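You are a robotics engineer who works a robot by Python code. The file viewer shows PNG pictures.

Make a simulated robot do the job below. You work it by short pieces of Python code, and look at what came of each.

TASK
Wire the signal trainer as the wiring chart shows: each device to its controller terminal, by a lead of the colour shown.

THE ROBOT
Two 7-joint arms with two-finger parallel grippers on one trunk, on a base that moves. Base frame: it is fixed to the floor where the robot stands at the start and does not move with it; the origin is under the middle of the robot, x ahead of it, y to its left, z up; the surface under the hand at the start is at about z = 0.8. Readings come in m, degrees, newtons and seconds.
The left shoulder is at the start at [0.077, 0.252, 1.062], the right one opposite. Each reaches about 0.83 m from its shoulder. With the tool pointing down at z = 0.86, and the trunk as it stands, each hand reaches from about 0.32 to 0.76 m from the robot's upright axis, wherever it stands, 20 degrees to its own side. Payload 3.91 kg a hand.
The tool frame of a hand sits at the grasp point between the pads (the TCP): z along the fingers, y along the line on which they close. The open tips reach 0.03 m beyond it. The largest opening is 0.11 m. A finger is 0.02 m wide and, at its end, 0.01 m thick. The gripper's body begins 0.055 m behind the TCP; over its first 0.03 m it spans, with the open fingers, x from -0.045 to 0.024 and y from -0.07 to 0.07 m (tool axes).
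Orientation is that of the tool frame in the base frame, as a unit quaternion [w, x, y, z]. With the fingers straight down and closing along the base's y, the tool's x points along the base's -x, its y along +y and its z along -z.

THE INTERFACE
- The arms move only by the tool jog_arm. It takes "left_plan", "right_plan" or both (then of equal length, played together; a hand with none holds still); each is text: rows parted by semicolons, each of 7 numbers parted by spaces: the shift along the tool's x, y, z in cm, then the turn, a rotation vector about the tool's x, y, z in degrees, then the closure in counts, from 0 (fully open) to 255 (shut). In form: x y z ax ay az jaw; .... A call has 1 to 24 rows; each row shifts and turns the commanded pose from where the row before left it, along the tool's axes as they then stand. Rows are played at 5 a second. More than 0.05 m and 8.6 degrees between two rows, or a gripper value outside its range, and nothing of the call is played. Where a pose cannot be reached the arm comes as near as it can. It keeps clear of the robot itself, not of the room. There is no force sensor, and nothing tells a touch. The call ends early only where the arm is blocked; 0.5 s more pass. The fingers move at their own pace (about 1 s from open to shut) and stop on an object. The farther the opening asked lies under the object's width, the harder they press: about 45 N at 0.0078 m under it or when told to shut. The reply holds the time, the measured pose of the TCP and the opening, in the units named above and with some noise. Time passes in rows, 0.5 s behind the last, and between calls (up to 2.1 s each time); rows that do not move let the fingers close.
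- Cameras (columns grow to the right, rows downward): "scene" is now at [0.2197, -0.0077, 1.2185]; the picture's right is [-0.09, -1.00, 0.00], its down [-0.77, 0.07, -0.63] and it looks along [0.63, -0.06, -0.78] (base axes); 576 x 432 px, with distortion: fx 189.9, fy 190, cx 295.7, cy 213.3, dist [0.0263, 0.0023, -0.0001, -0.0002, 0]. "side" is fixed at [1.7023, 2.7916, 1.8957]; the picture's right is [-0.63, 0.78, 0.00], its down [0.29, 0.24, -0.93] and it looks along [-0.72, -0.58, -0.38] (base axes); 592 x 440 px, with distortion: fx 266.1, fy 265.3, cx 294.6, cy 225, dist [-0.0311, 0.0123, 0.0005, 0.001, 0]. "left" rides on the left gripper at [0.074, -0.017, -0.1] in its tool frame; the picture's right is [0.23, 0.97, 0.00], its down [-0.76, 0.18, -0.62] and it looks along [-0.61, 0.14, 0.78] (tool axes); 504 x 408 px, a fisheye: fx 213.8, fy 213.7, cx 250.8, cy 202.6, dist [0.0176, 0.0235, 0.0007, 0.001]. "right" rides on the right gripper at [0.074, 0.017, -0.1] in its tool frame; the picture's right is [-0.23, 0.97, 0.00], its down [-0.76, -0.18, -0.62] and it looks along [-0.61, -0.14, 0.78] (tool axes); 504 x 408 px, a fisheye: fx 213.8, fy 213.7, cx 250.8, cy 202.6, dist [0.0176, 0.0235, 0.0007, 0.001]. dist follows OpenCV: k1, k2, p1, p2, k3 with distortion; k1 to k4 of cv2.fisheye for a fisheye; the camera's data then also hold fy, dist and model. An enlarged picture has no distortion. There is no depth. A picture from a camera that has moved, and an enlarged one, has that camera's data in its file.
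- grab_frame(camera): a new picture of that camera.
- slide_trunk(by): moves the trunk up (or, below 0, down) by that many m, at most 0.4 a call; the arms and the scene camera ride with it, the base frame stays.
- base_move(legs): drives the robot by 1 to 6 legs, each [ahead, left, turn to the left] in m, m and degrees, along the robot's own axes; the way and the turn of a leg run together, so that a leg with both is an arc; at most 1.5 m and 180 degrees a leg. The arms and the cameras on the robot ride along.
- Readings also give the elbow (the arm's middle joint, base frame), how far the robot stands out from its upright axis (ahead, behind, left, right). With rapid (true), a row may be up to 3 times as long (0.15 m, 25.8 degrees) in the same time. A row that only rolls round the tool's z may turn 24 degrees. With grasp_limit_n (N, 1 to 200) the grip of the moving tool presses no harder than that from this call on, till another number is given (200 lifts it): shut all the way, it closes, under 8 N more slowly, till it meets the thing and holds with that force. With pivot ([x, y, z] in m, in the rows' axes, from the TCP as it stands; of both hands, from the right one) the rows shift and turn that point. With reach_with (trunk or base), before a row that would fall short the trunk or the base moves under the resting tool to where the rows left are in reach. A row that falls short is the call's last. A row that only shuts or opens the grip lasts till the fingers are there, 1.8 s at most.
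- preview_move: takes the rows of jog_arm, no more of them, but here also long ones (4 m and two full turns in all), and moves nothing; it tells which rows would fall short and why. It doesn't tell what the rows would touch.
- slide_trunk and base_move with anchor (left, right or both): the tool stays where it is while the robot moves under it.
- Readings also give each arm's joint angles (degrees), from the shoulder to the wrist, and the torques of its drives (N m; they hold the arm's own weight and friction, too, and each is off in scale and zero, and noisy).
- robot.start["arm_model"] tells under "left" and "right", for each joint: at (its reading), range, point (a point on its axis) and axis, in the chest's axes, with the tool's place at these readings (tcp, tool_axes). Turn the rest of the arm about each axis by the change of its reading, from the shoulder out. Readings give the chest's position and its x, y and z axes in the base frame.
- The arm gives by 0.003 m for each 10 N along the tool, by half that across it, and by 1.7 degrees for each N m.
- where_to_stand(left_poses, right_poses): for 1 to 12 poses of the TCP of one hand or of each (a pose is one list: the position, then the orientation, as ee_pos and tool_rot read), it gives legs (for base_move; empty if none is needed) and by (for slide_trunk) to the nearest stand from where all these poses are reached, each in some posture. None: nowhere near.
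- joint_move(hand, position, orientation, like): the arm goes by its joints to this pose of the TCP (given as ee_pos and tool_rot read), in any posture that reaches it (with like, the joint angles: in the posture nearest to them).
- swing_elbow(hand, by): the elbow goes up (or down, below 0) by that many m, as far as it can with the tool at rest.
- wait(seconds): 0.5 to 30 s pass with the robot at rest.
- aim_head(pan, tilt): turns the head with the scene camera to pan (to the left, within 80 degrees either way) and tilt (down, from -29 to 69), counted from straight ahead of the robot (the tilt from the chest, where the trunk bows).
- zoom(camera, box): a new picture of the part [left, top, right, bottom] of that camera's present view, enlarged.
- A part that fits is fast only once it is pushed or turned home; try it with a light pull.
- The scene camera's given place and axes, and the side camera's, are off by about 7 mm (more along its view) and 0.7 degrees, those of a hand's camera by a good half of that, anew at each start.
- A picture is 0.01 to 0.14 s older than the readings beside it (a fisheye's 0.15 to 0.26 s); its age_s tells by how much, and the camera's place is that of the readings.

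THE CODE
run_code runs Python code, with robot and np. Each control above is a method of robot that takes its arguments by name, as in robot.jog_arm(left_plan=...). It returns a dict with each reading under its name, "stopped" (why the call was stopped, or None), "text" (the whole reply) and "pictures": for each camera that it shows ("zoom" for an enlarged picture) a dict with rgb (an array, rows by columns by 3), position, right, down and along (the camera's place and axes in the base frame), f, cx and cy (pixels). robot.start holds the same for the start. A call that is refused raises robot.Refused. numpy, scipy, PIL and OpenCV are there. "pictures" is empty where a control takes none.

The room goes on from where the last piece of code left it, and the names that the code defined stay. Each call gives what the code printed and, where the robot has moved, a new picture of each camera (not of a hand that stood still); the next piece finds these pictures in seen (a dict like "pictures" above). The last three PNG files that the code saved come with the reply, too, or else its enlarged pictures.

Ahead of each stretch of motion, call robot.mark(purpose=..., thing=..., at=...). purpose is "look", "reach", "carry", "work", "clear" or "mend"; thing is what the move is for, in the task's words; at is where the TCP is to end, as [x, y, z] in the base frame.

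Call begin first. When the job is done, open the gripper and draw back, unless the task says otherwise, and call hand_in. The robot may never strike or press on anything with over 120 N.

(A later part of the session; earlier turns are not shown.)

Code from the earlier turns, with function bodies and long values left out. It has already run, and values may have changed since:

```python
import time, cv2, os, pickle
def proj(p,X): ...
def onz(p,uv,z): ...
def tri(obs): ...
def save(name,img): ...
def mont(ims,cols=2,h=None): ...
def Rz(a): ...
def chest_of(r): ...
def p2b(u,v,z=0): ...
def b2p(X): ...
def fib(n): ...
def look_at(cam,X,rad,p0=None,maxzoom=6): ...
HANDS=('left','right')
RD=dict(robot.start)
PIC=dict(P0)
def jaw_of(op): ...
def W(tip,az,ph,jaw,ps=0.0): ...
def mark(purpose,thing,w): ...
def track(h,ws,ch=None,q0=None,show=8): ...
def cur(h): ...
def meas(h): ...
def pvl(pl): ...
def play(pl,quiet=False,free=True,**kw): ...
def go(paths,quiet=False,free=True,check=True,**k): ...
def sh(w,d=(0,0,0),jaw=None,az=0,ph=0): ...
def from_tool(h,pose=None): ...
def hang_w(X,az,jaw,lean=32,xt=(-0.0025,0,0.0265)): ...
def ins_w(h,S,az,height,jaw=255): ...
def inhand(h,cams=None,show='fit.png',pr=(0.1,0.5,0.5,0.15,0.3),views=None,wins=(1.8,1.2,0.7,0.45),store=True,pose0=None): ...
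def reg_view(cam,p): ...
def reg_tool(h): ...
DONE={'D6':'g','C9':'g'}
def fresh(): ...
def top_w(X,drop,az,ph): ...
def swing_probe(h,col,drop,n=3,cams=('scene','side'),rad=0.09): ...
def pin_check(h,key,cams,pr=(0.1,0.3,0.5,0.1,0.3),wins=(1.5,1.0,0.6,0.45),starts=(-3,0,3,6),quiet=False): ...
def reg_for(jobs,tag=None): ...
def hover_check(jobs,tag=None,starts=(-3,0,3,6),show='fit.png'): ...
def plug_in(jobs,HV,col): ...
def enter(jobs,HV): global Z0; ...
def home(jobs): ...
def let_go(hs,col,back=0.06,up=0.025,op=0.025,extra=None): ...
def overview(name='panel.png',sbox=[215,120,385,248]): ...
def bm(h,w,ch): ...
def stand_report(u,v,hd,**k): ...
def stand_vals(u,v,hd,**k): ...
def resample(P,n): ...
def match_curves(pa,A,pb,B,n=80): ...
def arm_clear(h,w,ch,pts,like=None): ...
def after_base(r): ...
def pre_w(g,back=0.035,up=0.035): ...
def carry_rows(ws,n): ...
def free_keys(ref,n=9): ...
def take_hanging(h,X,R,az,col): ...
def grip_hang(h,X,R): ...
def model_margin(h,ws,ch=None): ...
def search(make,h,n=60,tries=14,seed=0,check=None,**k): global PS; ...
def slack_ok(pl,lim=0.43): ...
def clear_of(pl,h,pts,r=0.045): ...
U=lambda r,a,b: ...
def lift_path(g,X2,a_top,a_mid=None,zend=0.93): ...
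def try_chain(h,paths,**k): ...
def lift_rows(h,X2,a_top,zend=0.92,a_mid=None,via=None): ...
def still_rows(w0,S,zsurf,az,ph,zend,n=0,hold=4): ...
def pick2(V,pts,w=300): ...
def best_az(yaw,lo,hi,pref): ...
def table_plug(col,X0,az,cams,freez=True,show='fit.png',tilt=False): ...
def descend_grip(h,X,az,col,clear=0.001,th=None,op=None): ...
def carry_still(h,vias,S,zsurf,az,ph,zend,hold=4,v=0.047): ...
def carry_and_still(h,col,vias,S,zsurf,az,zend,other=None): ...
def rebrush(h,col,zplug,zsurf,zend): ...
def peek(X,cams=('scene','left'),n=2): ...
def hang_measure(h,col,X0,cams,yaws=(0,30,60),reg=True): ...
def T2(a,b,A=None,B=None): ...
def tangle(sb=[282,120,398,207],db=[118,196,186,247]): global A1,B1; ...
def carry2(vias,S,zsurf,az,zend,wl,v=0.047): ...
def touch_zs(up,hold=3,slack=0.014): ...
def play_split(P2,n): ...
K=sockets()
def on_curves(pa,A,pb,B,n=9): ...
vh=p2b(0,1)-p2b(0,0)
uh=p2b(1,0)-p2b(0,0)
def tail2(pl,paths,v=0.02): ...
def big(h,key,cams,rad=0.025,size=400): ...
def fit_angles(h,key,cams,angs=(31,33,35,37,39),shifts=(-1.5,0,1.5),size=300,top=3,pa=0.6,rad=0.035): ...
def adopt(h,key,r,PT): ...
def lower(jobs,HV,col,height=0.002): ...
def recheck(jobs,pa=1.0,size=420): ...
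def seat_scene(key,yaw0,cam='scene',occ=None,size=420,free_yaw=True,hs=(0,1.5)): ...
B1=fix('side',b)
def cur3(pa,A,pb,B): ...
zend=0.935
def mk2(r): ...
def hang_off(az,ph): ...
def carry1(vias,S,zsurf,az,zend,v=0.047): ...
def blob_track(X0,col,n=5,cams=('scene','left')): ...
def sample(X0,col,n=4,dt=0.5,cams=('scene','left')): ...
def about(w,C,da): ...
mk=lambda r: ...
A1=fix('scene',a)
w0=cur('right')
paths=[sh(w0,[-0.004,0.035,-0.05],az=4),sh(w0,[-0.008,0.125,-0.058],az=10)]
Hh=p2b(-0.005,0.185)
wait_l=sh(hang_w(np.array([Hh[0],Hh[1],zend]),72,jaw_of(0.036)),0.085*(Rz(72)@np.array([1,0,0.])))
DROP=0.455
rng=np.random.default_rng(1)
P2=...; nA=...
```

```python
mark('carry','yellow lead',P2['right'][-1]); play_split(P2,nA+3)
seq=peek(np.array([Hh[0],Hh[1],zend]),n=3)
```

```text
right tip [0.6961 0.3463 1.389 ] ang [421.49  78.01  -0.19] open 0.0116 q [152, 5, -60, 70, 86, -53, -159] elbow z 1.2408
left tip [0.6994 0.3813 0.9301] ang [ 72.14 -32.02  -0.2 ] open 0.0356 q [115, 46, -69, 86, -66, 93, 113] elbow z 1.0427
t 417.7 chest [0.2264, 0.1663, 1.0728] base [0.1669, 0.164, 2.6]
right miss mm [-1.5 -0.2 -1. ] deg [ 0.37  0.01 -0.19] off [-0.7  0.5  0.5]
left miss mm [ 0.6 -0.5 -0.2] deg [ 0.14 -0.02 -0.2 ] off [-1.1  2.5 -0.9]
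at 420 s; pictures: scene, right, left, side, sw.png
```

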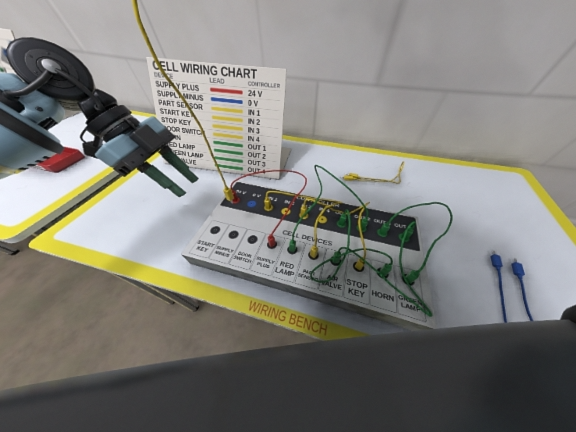

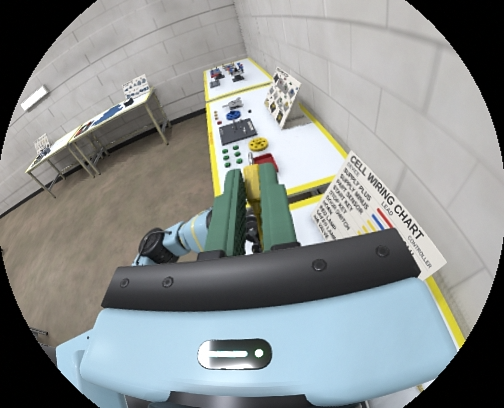

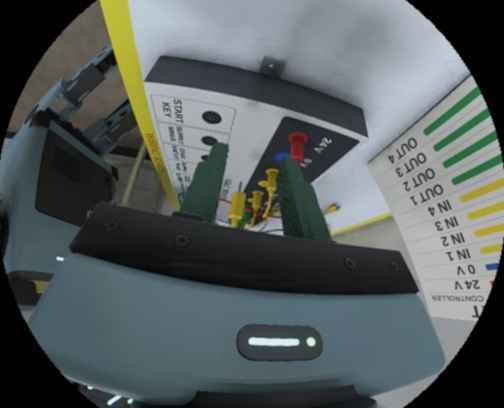

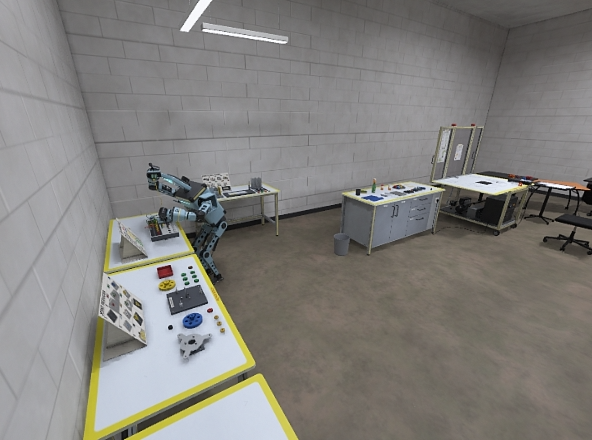

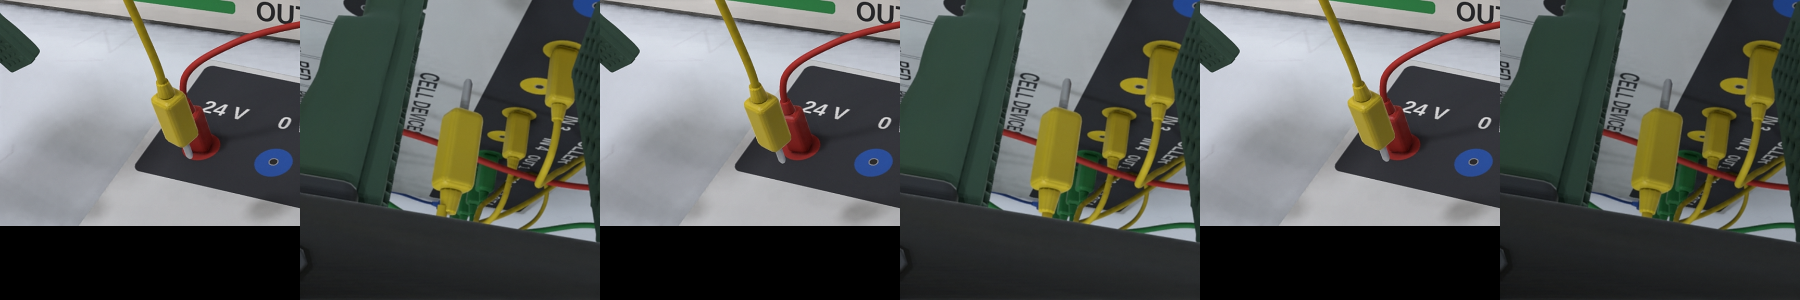

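```python
X0,e=pick2(seq[-1],[(172,120),(159,152)]); print(X0,e)
fresh(); Xh,Rh,yh,ims,sc=hang_measure('left','y',X0,('left','scene'),yaws=(0,20,40,60,80)); print(best_az(yh,42,100,70))
ch=chest_of(RD); print([(a,bm('left',hang_w(Xh,a,0),ch)) for a in(20,30,40,50,100,110,120,130)])
```

```text
[0.6728 0.2932 0.9332] [0.0006455517028128825, 0.0006455517028128539]
left sees 2 sockets, mean offset mm [ 0.39 -0.97] spread [0.01 0.08]
left registered: shift [-0.44  0.4  -0.26] turn [ 0.03  0.01 -0.04]
scene sees 6 sockets, mean offset mm [0.24 0.09] spread [0.05 0.06]
scene registered: shift [-0.01  0.05 -0.08] turn [-0.02  0.01 -0.  ]
plug [0.6719 0.2934 0.9327] for this hand [0.6725 0.293  0.9331] yaw 51 axis [-0.003  0.    -1.   ] score [0.92 0.91]
50.740447477351495
[(20, 21), (30, 25), (40, 28), (50, 32), (100, 35), (110, 30), (120, 26), (130, 23)]
at 420 s; pictures: fit.png
```

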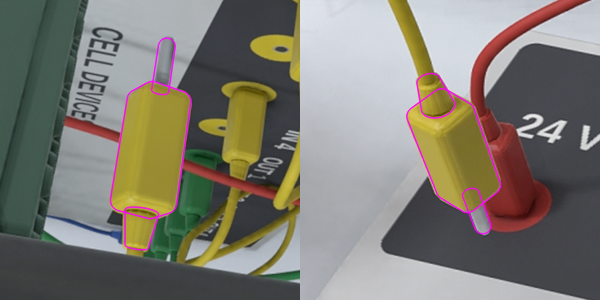

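```python
take_hanging('left',Xh,Rh,53,'y'); inhand('left',cams=('left',),pr=(0.1,0.3,1.5,0.1,0.3))
tangle(sb=[255,155,375,245],db=[138,208,186,244])
```

```text
miss [-1.2  1.8  1.9]
grip left 0.0115 plug in tool [-1.6  0.  27.5] angle 32.1
in hand left [-2.61 -0.02 26.53] angle 33.5 change [-1.38 -0.34 -0.02  1.36 -0.35] [[73, 11, 37]] err 0.14
at 423 s; pictures: scene, left, side, fit.png, a.png, b.png
```

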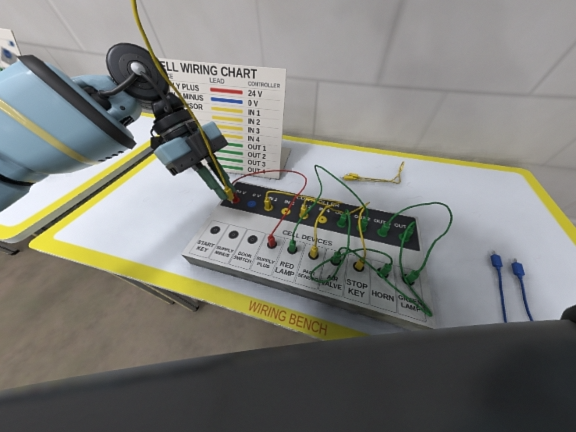

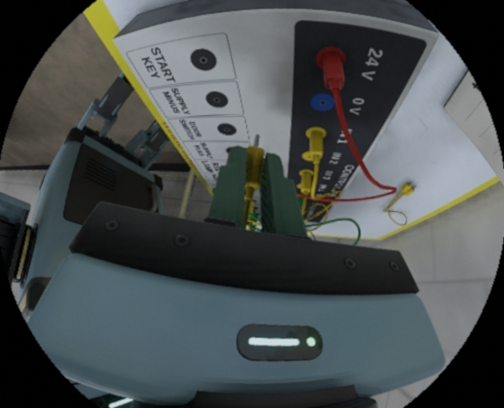

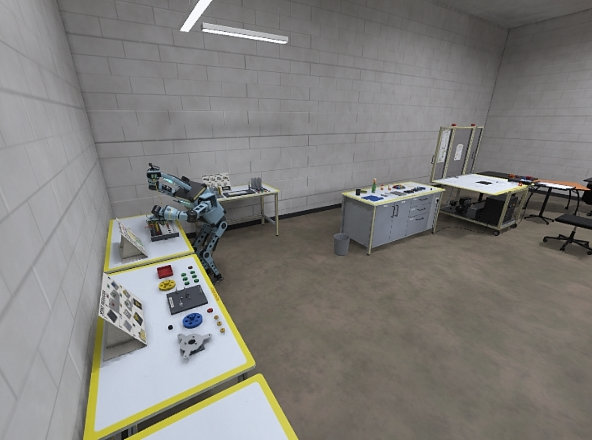

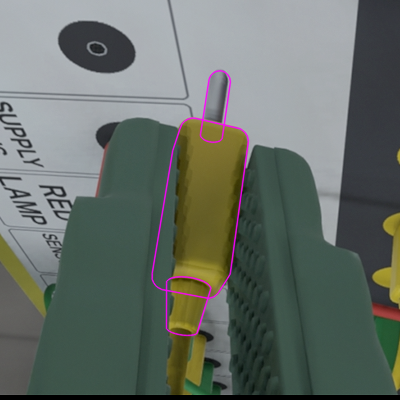

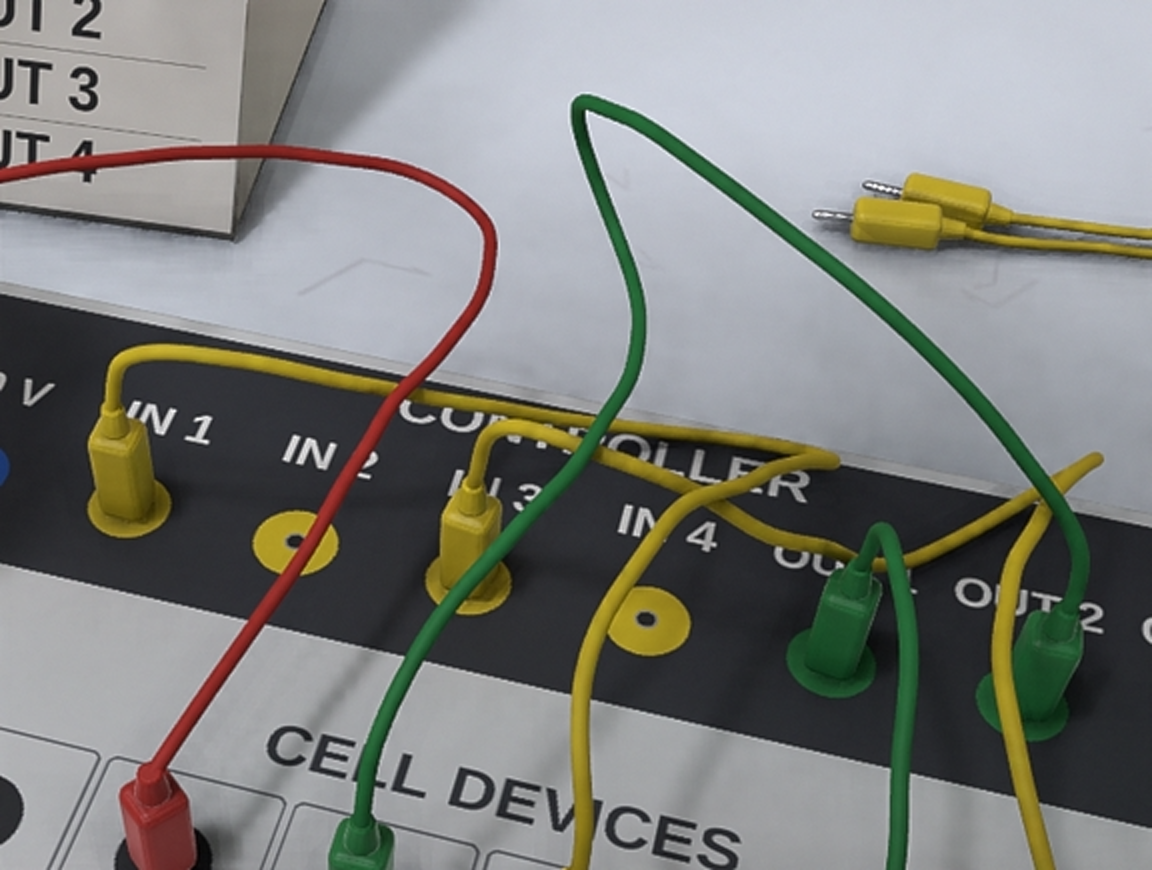

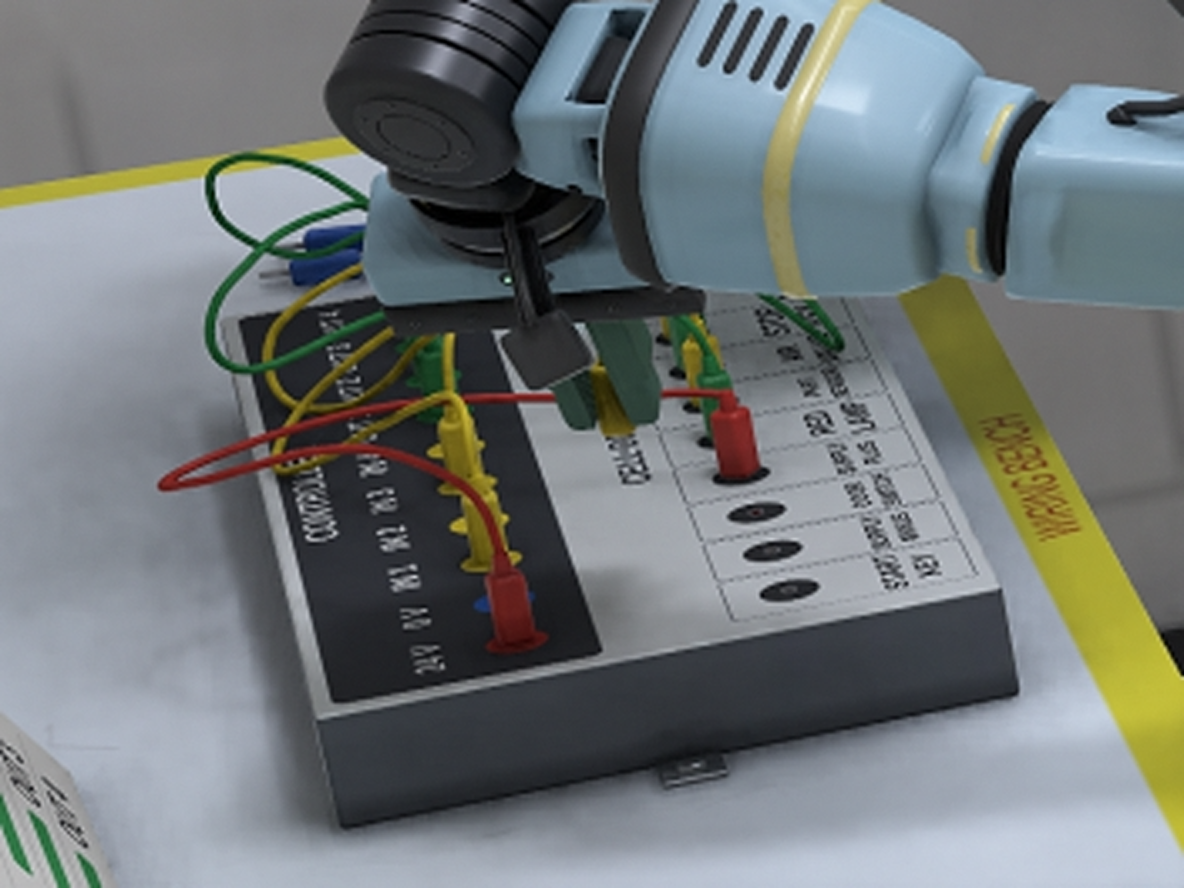

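```python
print(on_curves(A1,np.array([(580,860),(585,690),(620,590),(690,505),(780,470),(835,460)])/2,B1,np.array([(392,328),(330,368),(290,420),(278,468)])/2,6).round(3))
print(on_curves(A1,np.array([(510,425),(600,455),(700,500),(780,545),(880,565)])/2,B1,np.array([(430,342),(405,370),(375,397),(330,410)])/2,5).round(3))
print(on_curves(A1,np.array([(365,820),(390,700),(450,600),(560,480),(630,380),(635,280),(580,110)])/2,B1,np.array([(382,318),(320,345),(250,368),(215,350)])/2,5).round(3))
print(on_curves(A1,np.array([(155,765),(290,570),(400,395),(485,290),(490,230)])/2,B1,np.array([(725,395),(550,398),(400,405),(270,435),(165,487)])/2,9).round(3))
ch=chest_of(RD); print([(a,bm('right',ins_w('right',K['C5'],a,-0.018),ch)) for a in (215,228,240,250,265,280)])
# the yellow strand over IN 4, by its plane: rays of the scene view at given heights
for uv in[(585,690),(620,590),(690,505)]: print(uv,[b2p(onz(A1,np.array(uv)/2,0.8508+h)[0]).round(3).tolist() for h in(0.06,0.075)])
```

```text
[[ 0.064 -0.046  0.048  0.   ]
 [ 0.077 -0.054  0.039  0.   ]
 [ 0.09  -0.061  0.03   0.   ]
 [ 0.101 -0.061  0.018  0.   ]
 [ 0.11  -0.058  0.006  0.   ]
 [ 0.117 -0.049 -0.006  0.   ]]
[[ 0.052  0.001  0.056  0.   ]
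 [ 0.061 -0.012  0.042  0.   ]
 [ 0.07  -0.064  0.017  0.   ]
 [ 0.08  -0.079  0.006  0.001]
 [ 0.09  -0.08   0.001  0.004]]
[[ 0.068 -0.009  0.066  0.   ]
 [ 0.084 -0.006  0.062  0.   ]
 [ 0.101 -0.004  0.059  0.   ]
 [ 0.117 -0.     0.057  0.   ]
 [ 0.13   0.011  0.071  0.   ]]
[[-0.048  0.07   0.035  0.001]
 [-0.023  0.065  0.037  0.   ]
 [ 0.003  0.059  0.04   0.   ]
 [ 0.03   0.053  0.043  0.   ]
 [ 0.056  0.049  0.045  0.   ]
 [ 0.082  0.044  0.044  0.   ]
 [ 0.108  0.039  0.041  0.   ]
 [ 0.134  0.04   0.035  0.   ]
 [ 0.158  0.045  0.027  0.002]]
[(215, 12), (228, 14), (240, 18), (250, 22), (265, 28), (280, 36)]
(585, 690) [[-0.019, -0.017], [-0.03, -0.018]]
(620, 590) [[0.009, -0.019], [-0.003, -0.02]]
(690, 505) [[0.038, -0.029], [0.024, -0.03]]
at 423 s; pictures: none, as the robot has not moved
```

```python
wl=ins_w('left',K['D2'],66,0.009); wr=ins_w('right',K['C5'],236,0.009); ar=sh(wr,0.002*vh+[0,0,0.085],az=8); al=sh(wl,0.008*vh+[0,0,0.035]); l0=cur('left')
mk=lambda r:{'right':[W([U(r,.70,.80),U(r,.16,.27),U(r,1.18,1.28)],U(r,355,390),U(r,30,58),255),W([U(r,.67,.76),U(r,.06,.16),U(r,1.04,1.12)],U(r,285,320),U(r,-20,10),255),ar],
  'left':[l0*0.7+al*0.3+np.r_[0,0,0.005,0,0,0,0],l0*0.35+al*0.65+np.r_[0,0,0.005,0,0,0,0],al]}
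pl=search(mk,'right',check=lambda p:slack_ok(p,0.44),n=60)
pl=tail2(pl,{'right':[sh(wr,0.001*vh+[0,0,0.03],az=1),wr],'left':[sh(wl,[0,0,0.012]),wl]})
t=pvl(pl); print(t,len(pl['right'])); track('right',pl['right'])
if 'every row' in t:
    mark('carry','yellow lead: to DOOR SWITCH and IN 4',wr); play(pl)
    jobs={'left':('D2',('left','scene')),'right':('C5',('right','left','scene'))}
    HV=hover_check(jobs)
```

```text
try 0 of 60 rows 27 margin 14
    [  0.77   0.25   1.19 379.63  52.99   0.   255.  ]
    [  0.76   0.14   1.07 319.29   9.22   0.   255.  ]
    [  0.65   0.08   0.97 244.   -32.41   0.21 255.  ]
every row is in reach 35
    ([153, 7, -64, 73, 85, -54, -154], [0.53, -0.09, 1.24], 17, 7)
    ([154, 9, -78, 82, 74, -71, -127], [0.53, -0.1, 1.24], 15, 8)
    ([153, 4, -84, 74, 78, -91, -111], [0.54, -0.07, 1.23], 17, 7)
    ([154, 1, -94, 62, 97, -100, -97], [0.54, -0.05, 1.24], 14, 10)
    ([152, 7, -100, 62, 114, -100, -74], [0.55, -0.08, 1.22], 14, 8)
    ([150, 23, -101, 83, 122, -86, -43], [0.54, -0.18, 1.2], 20, 12)
    ([149, 42, -102, 111, 113, -63, -7], [0.5, -0.28, 1.18], 21, 15)
    ([147, 48, -107, 125, 93, -51, 20], [0.49, -0.31, 1.15], 19, 7)
    ([139, 48, -108, 127, 80, -50, 29], [0.5, -0.31, 1.12], 17, 1)
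    ([139, 48, -108, 127, 80, -50, 29], [0.5, -0.31, 1.12], 17, 0)
right tip [0.6519 0.082  0.8853] ang [236.21 -32.65   0.15] open 0.0116 q [125, 50, -92, 127, 77, -59, 27] elbow z 1.0775
left tip [0.6086 0.2508 0.8818] ang [ 65.93 -33.26   0.14] open 0.0115 q [109, 40, -74, 107, -71, 79, 129] elbow z 1.0104
t 430.4 chest [0.2266, 0.1667, 1.0747] base [0.1668, 0.164, 2.6]
right miss mm [-0.5 -0.4  1.8] deg [ 0.21 -0.24 -0.06] off [-0.2  1.  -1.2]
left miss mm [ 1.  -1.3 -1.5] deg [-0.07  0.21 -0.21] off [-1.   2.2 -1.4]
left sees 5 sockets, mean offset mm [-0.43 -1.45] spread [0.23 0.49]
left registered: shift [ 0.23  0.45 -0.58] turn [ 0.01 -0.06  0.05]
right sees 1 sockets, mean offset mm [0.36 0.51] spread [0. 0.]
right registered: shift [-0.08 -0.17 -0.25] turn [-0.01  0.01 -0.  ]
scene sees 5 sockets, mean offset mm [0.23 0.14] spread [0.04 0.06]
scene registered: shift [-0.1   0.01  0.08] turn [-0.01  0.02 -0.02]
   start -3 score 1.64 [0.81 0.84] in tool [-2.43 -0.11 26.32] angle 32.5
left D2 pin - socket mm [ 1.08 -0.83  6.97] axis [-0.012 -0.008 -1.   ]
   start 3 score 2.14 [0.64 0.71 0.81] in tool [-7.08 -0.31 31.34] angle 32.1
right C5 pin - socket mm [0.55 1.22 9.18] axis [ 0.     0.012 -1.   ]
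at 431 s; pictures: scene, right, left, side, fit.png
```

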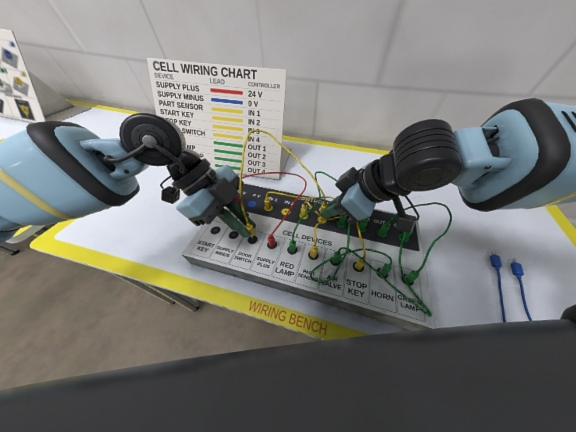

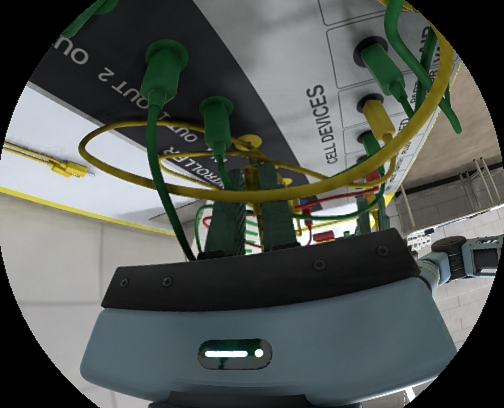

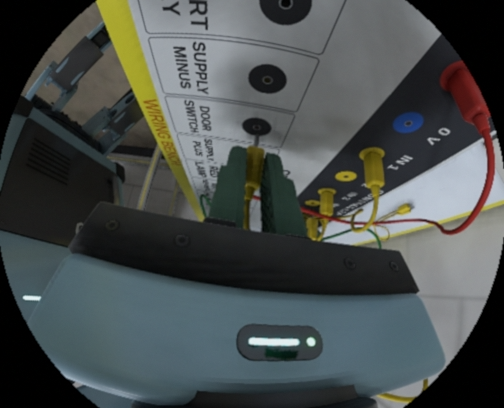

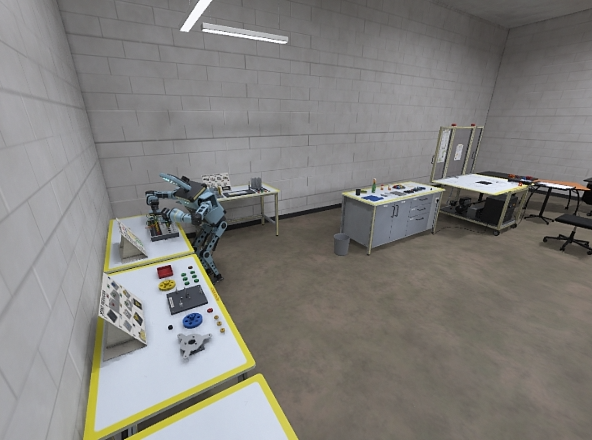

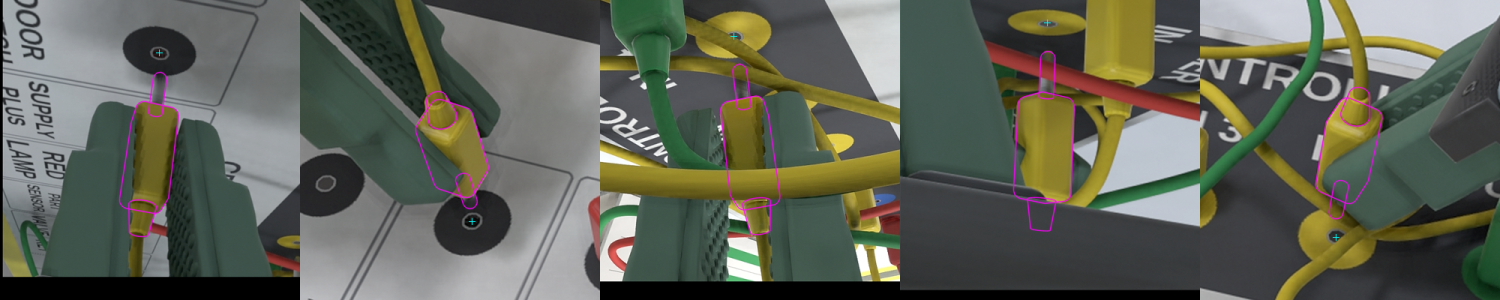

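```python
def views(key,cams,rad=0.03,size=520,up=0.01):
    S=K[key]; V=[reg_view(c,look_at(c,S+[0,0,up],rad,PIC[c])) for c in cams]; ims=[]; Ms=[]
    for p in V:
        uv=proj(p,S+[0,0,up])[0]; r=p['f']*(rad*1.1)/np.linalg.norm(S-p['position']); k=size/(2*r)
        M=np.array([[k,0,size/2-k*uv[0]],[0,k,size/2-k*uv[1]]]); ims.append(cv2.warpAffine(p['rgb'],M,(size,size),flags=cv2.INTER_CUBIC)); Ms.append(M)
    save('a.png',mont(ims,len(ims))); return V,Ms
VV,MM=views('C5',('right','scene','left'))
```

```text
at 431 s; pictures: a.png
```

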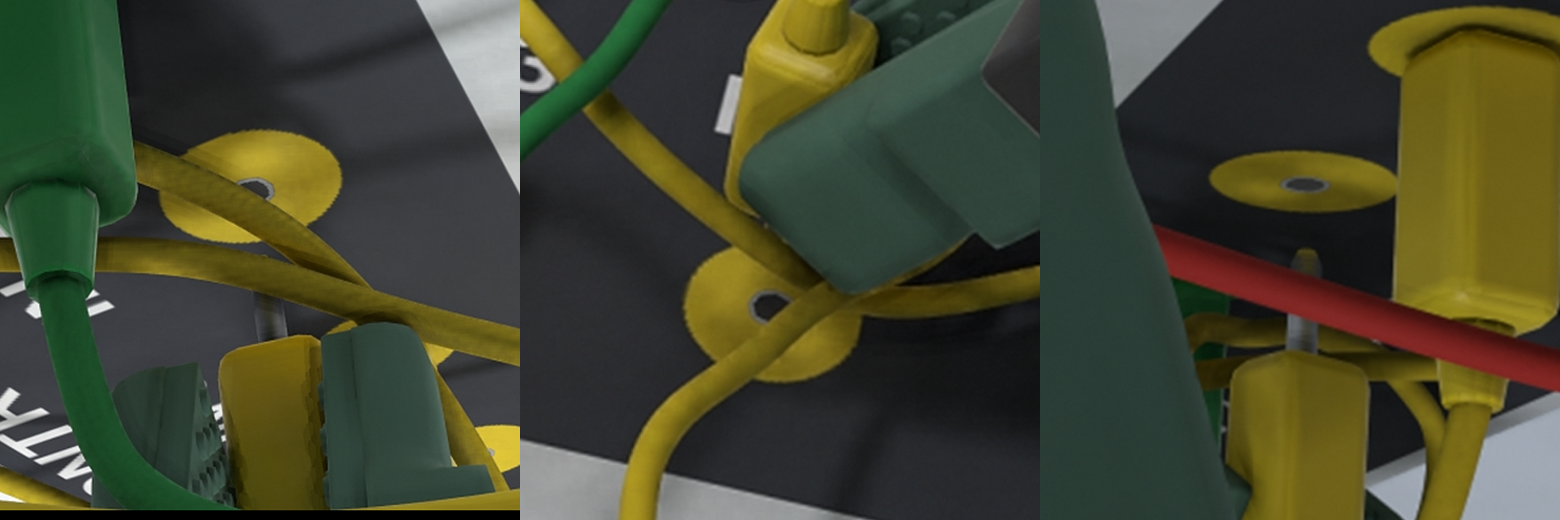

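```python
def back(M,pts,off=0): 
    pts=np.array(pts,float)-[off,0]; return (pts-M[:,2])/M[0,0]
def rel(C): return np.c_[(C-K['C5'])@uh,(C-K['C5'])@vh,(C-K['C5'])[:,2]]*1e3
def oc(pa,A,pb,B,n=9):
    A=resample(np.array(A,float),300); out=[]
    for b in resample(np.array(B,float),n):
        c=[tri([(pa,a),(pb,b)]) for a in A]; i=int(np.argmin([x[1][0] for x in c])); out.append(np.r_[c[i][0],c[i][1][0]])
    return np.array(out)
r4=back(MM[0],[(500,505),(470,430),(440,372),(350,290),(270,225),(200,183),(140,160)]); s4=back(MM[1],[(530,10),(590,100),(660,170),(730,218),(800,272),(870,300),(940,295),(1040,280)],520)
o=oc(VV[0],r4,VV[1],s4,14); print('C4 strand u,v,h mm'); print(np.c_[rel(o[:,:3]),o[:,3]*1e3].round(1))
r5=back(MM[0],[(520,342),(400,313),(300,288),(200,262),(100,255),(0,253)]); s5=back(MM[1],[(640,510),(660,435),(740,365),(830,300),(880,280),(960,240)],520)
o=oc(VV[0],r5,VV[1],s5,10); print('D5 strand'); print(np.c_[rel(o[:,:3]),o[:,3]*1e3].round(1))
P,T=reg_tool('right'); Xc,Rc=from_tool('right',(P,T))
print('plug face corners',rel(np.array([Xc+Rc@np.array([0.01465,a,b]) for a in(-.006,.006) for b in(-.006,.006)])).round(1))
print('finger end corners',rel(np.array([P+T@np.array([x,y,0.0305]) for y in(0.006,0.0155,-0.006,-0.0155) for x in(-.0097,.0097)])).round(1))
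```

```text
C4 strand u,v,h mm
[[ -9.3  32.5  42.3   9.2]
 [-11.6  28.6  42.3   7. ]
 [-14.   24.7  42.2   4.9]
 [-16.3  20.2  42.7   3.1]
 [-18.5  15.5  43.4   1.4]
 [-20.6  10.6  44.4   0. ]
 [-20.8   5.7  41.3   0. ]
 [-20.7   0.8  37.5   0. ]
 [-19.   -4.   31.9   0. ]
 [  3.   -9.1   3.1   0. ]
 [ -9.9 -14.8  20.    0. ]
 [  0.1 -20.4  10.2   0. ]
 [-25.2 -24.8  44.4   0. ]
 [-27.2 -29.5  49.9   0. ]]
D5 strand
[[-34.7  10.3  18.8  10.6]
 [-32.6   9.7  20.8   7.8]
 [-31.    7.8  23.4   5.4]
 [-30.2   4.   26.7   3.4]
 [-29.4   0.3  29.9   1.5]
 [-28.   -3.7  32.4   0. ]
 [-19.4  -7.2  28.3   0. ]
 [-13.6 -11.7  26.3   0. ]
 [ -6.8 -16.2  23.6   0. ]
 [ -0.1 -20.7  21.2   0. ]]
plug face corners [[-4.2  8.5 22.8]
 [-7.1 -3.1 22.7]
 [ 7.5  5.5 22.7]
 [ 4.5 -6.1 22.6]]
finger end corners [[ -5.5   4.3  39.4]
 [ -9.5 -11.5  29. ]
 [-14.7   6.7  39.4]
 [-18.7  -9.2  28.9]
 [  6.2   1.3  39.5]
 [  2.1 -14.5  29. ]
 [ 15.4  -1.1  39.5]
 [ 11.3 -16.9  29. ]]
at 431 s; pictures: none, as the robot has not moved
```

```python
lower(jobs,HV,'y'); HV=recheck(jobs,pa=0.3,size=360); VV,MM=views('C5',('right','scene','left'))
```

```text
left sees 5 sockets, mean offset mm [-1.07 -0.61] spread [0.2  0.22]
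left registered: shift [0.93 0.96 0.41] turn [ 0.05 -0.1  -0.04]
right sees no sockets
scene sees 4 sockets, mean offset mm [0.18 0.05] spread [0.04 0.08]
scene registered: shift [-0.11  0.08  0.18] turn [-0.    0.02 -0.02]
   start 0 score 1.61 [0.76 0.84] in tool [-2.66  0.08 26.82] angle 32.7
left D2 pin - socket mm [ 0.63 -0.65  3.19] axis [ 0.005 -0.008 -1.   ]
   start 0 score 2.03 [0.63 0.68 0.76] in tool [-6.76 -0.47 30.42] angle 32.2
right C5 pin - socket mm [0.15 0.37 2.41] axis [-0.001 -0.01  -1.   ]
at 431 s; pictures: scene, right, left, side, fit.png, a.png
```

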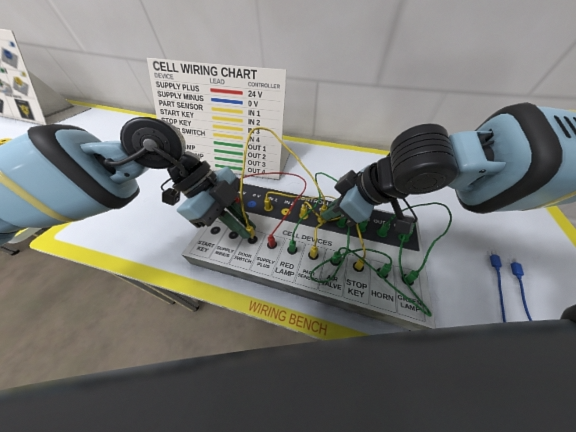

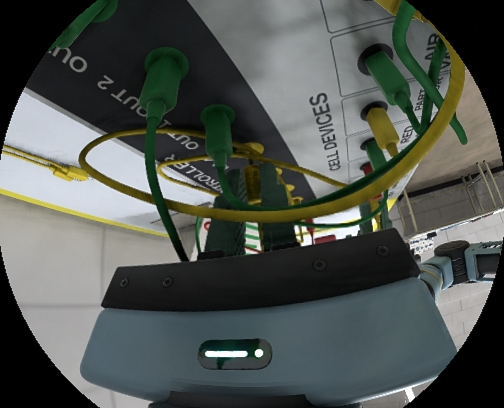

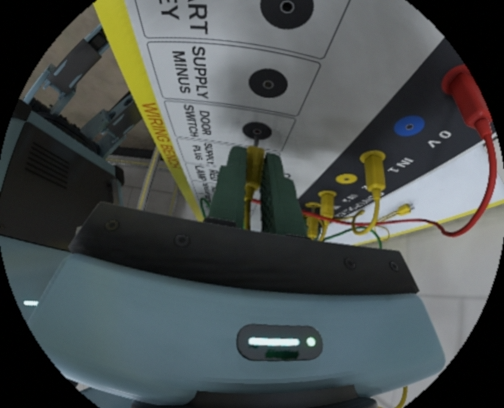

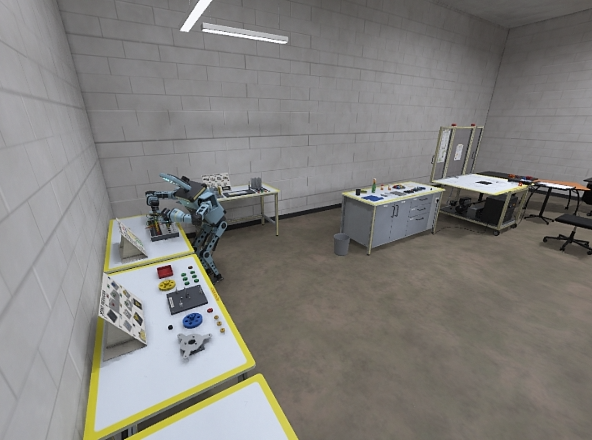

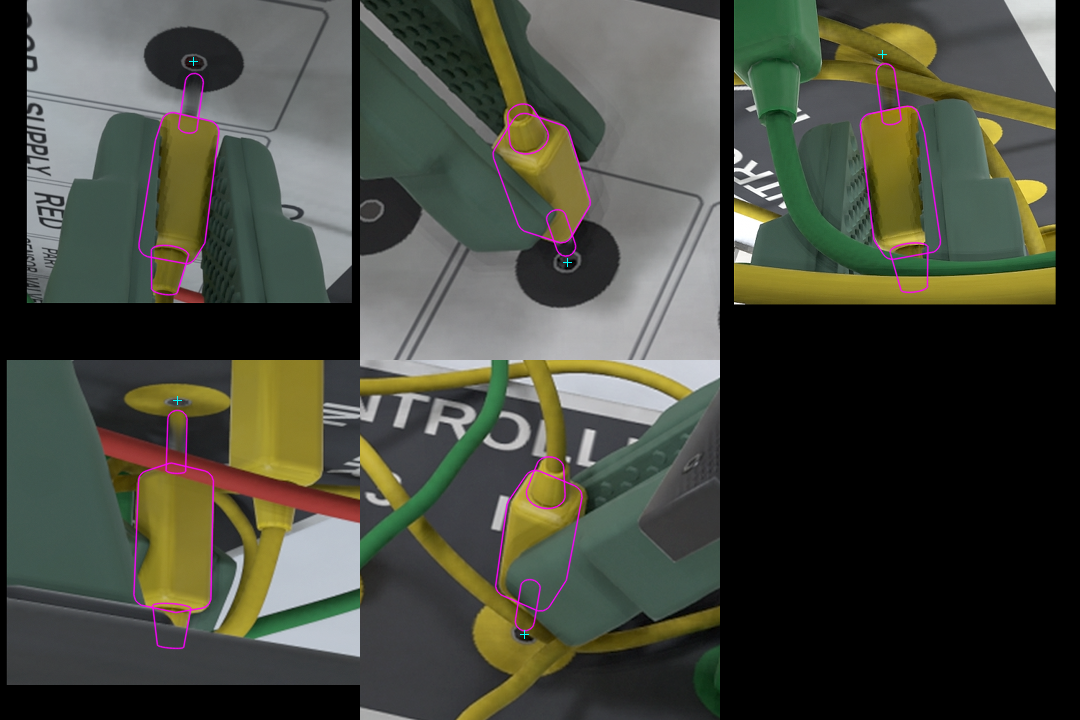

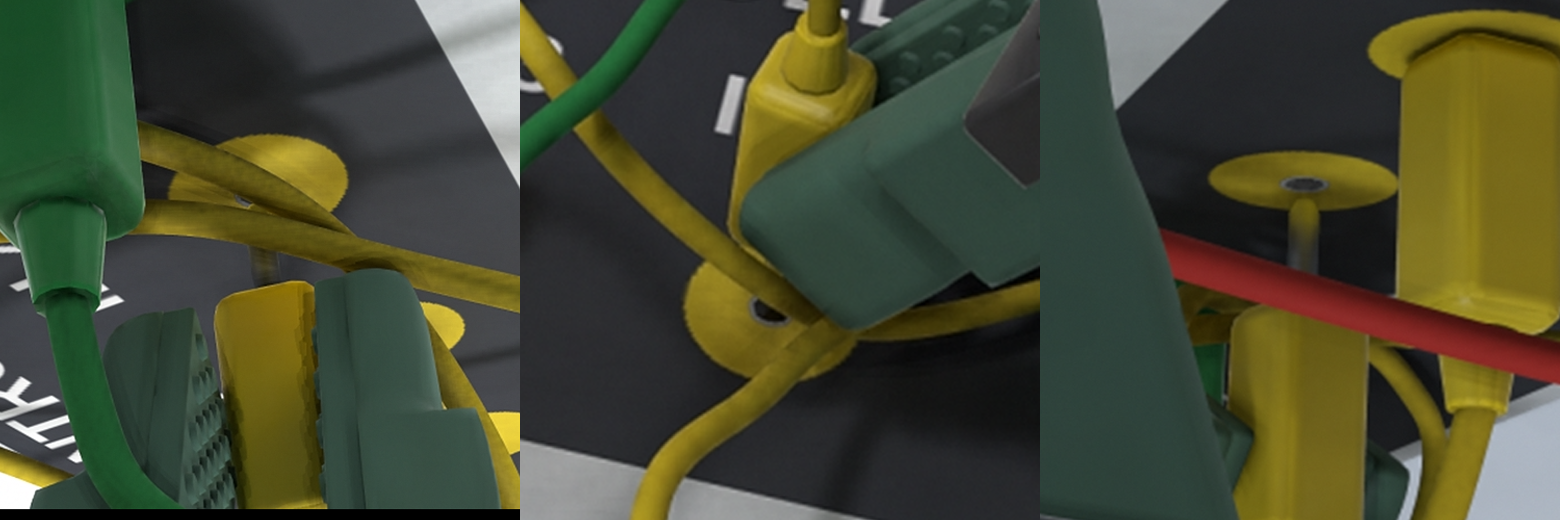

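```python
ok=enter(jobs,HV); print(ok); VV,MM=views('C5',('right','scene','left'))
```

```text
entered {'left': np.float64(4.65), 'right': np.float64(4.38)} {'left': array([-0.31,  0.06]), 'right': array([ 0.67, -0.07])}
pushed {'left': np.float64(13.37), 'right': np.float64(13.76)}
left sees 4 sockets, mean offset mm [ 0.27 -1.22] spread [0.1  0.15]
left registered: shift [-0.34  1.44  0.18] turn [ 0.01 -0.03 -0.02]
right sees no sockets
scene sees 2 sockets, mean offset mm [0.26 0.16] spread [0.01 0.05]
scene registered: shift [-0.26 -0.15  0.15] turn [-0.01  0.01  0.01]
left D2 front face - socket mm [ 0.07 -0.14  0.06] change [ 0.15  0.38  0.02 -0.71  0.48  0.05] err 0.09
right C5 front face - socket mm [0.22 0.5  0.52] change [-0.69 -0.69  0.68  0.71 -0.72 -0.11] err 0.12
True
at 434 s; pictures: scene, right, left, side, fit.png, a.png
```

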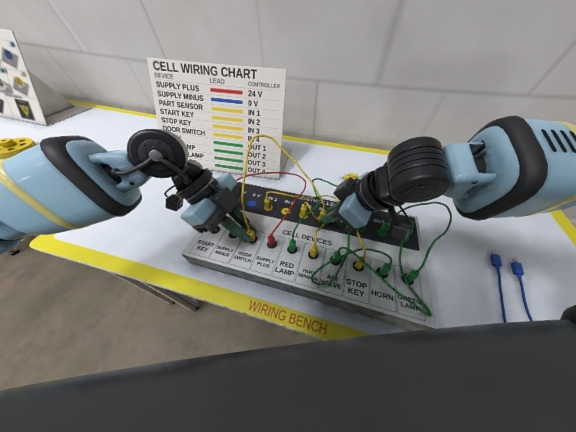

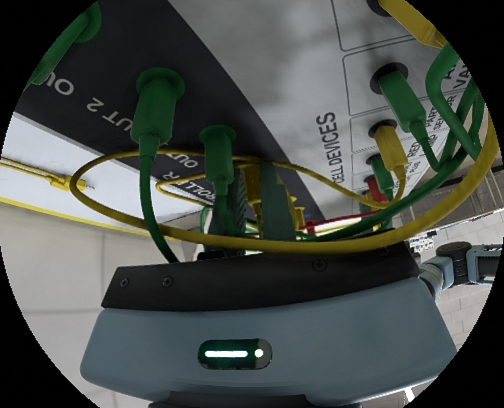

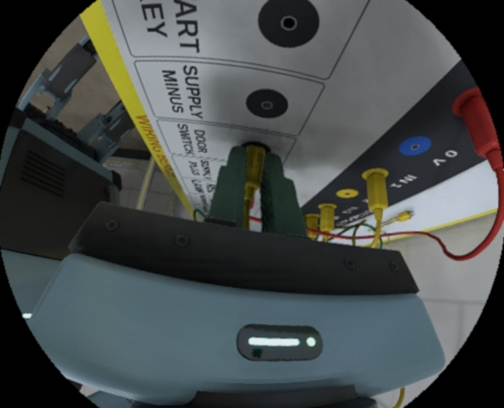

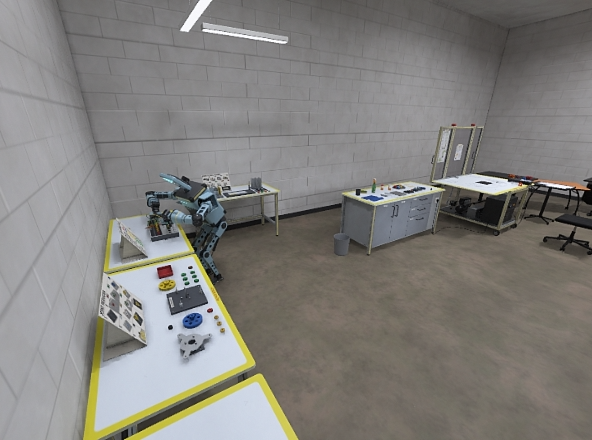

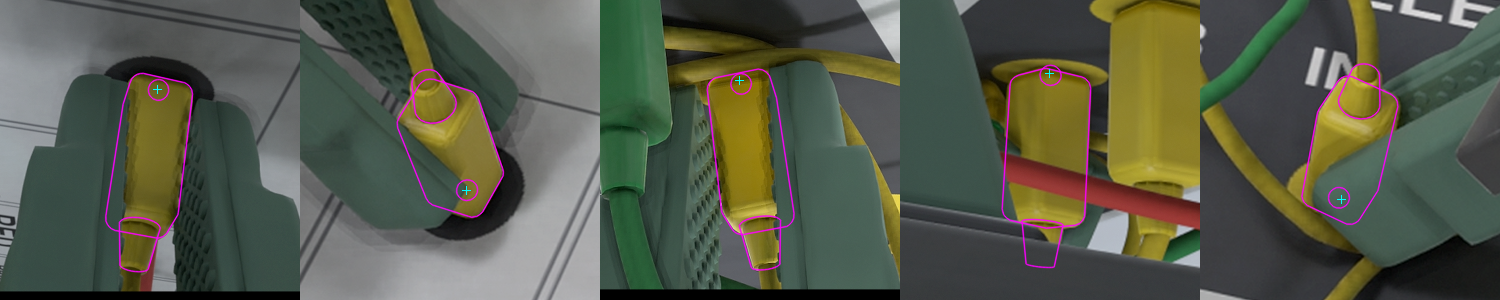

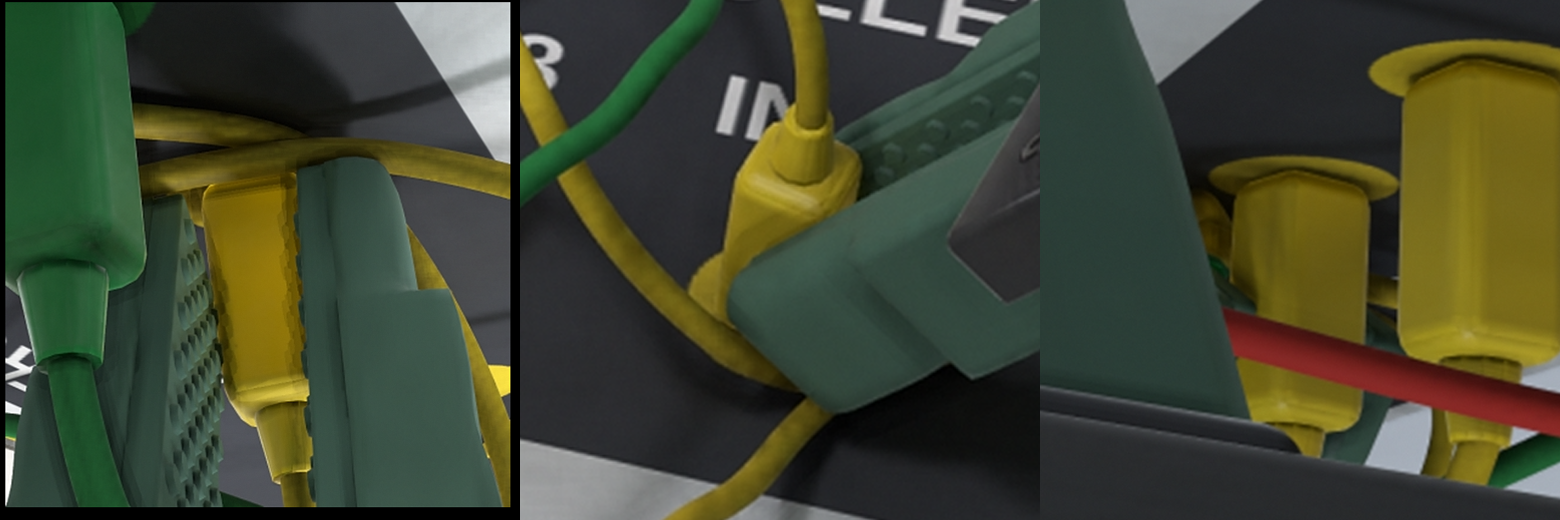

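```python
DONE.update({'D2':'y','C5':'y'})
let_go(HANDS,'y',back=0.04,up=0.03,op=0.022,extra={'left':[0.035,0.075,0.015],'right':[0.02,-0.03,0.10]})
tangle(sb=[215,115,415,265],db=[122,200,186,248])
```

```text
left tip [0.6515 0.3455 0.9395] ang [ 66.17 -32.9   -0.45] open 0.0214 q [114, 47, -68, 97, -64, 92, 117] elbow z 1.0408
right tip [0.6606 0.0331 1.0245] ang [235.67 -31.81   0.39] open 0.0218 q [140, 55, -83, 120, 101, -72, 15] elbow z 1.1356
t 436.3 chest [0.2256, 0.1646, 1.0766] base [0.1668, 0.164, 2.6]
left miss mm [ 1.3 -1.1  0.1] deg [ 0.15  0.18 -0.06] off [-2.2  3.7 -2.1]
right miss mm [ 1.1 -1.5 -1.1] deg [-0.25 -0.1  -0.09] off [-1.6  1.1  0.3]
at 436 s; pictures: scene, right, left, side, a.png, b.png
```

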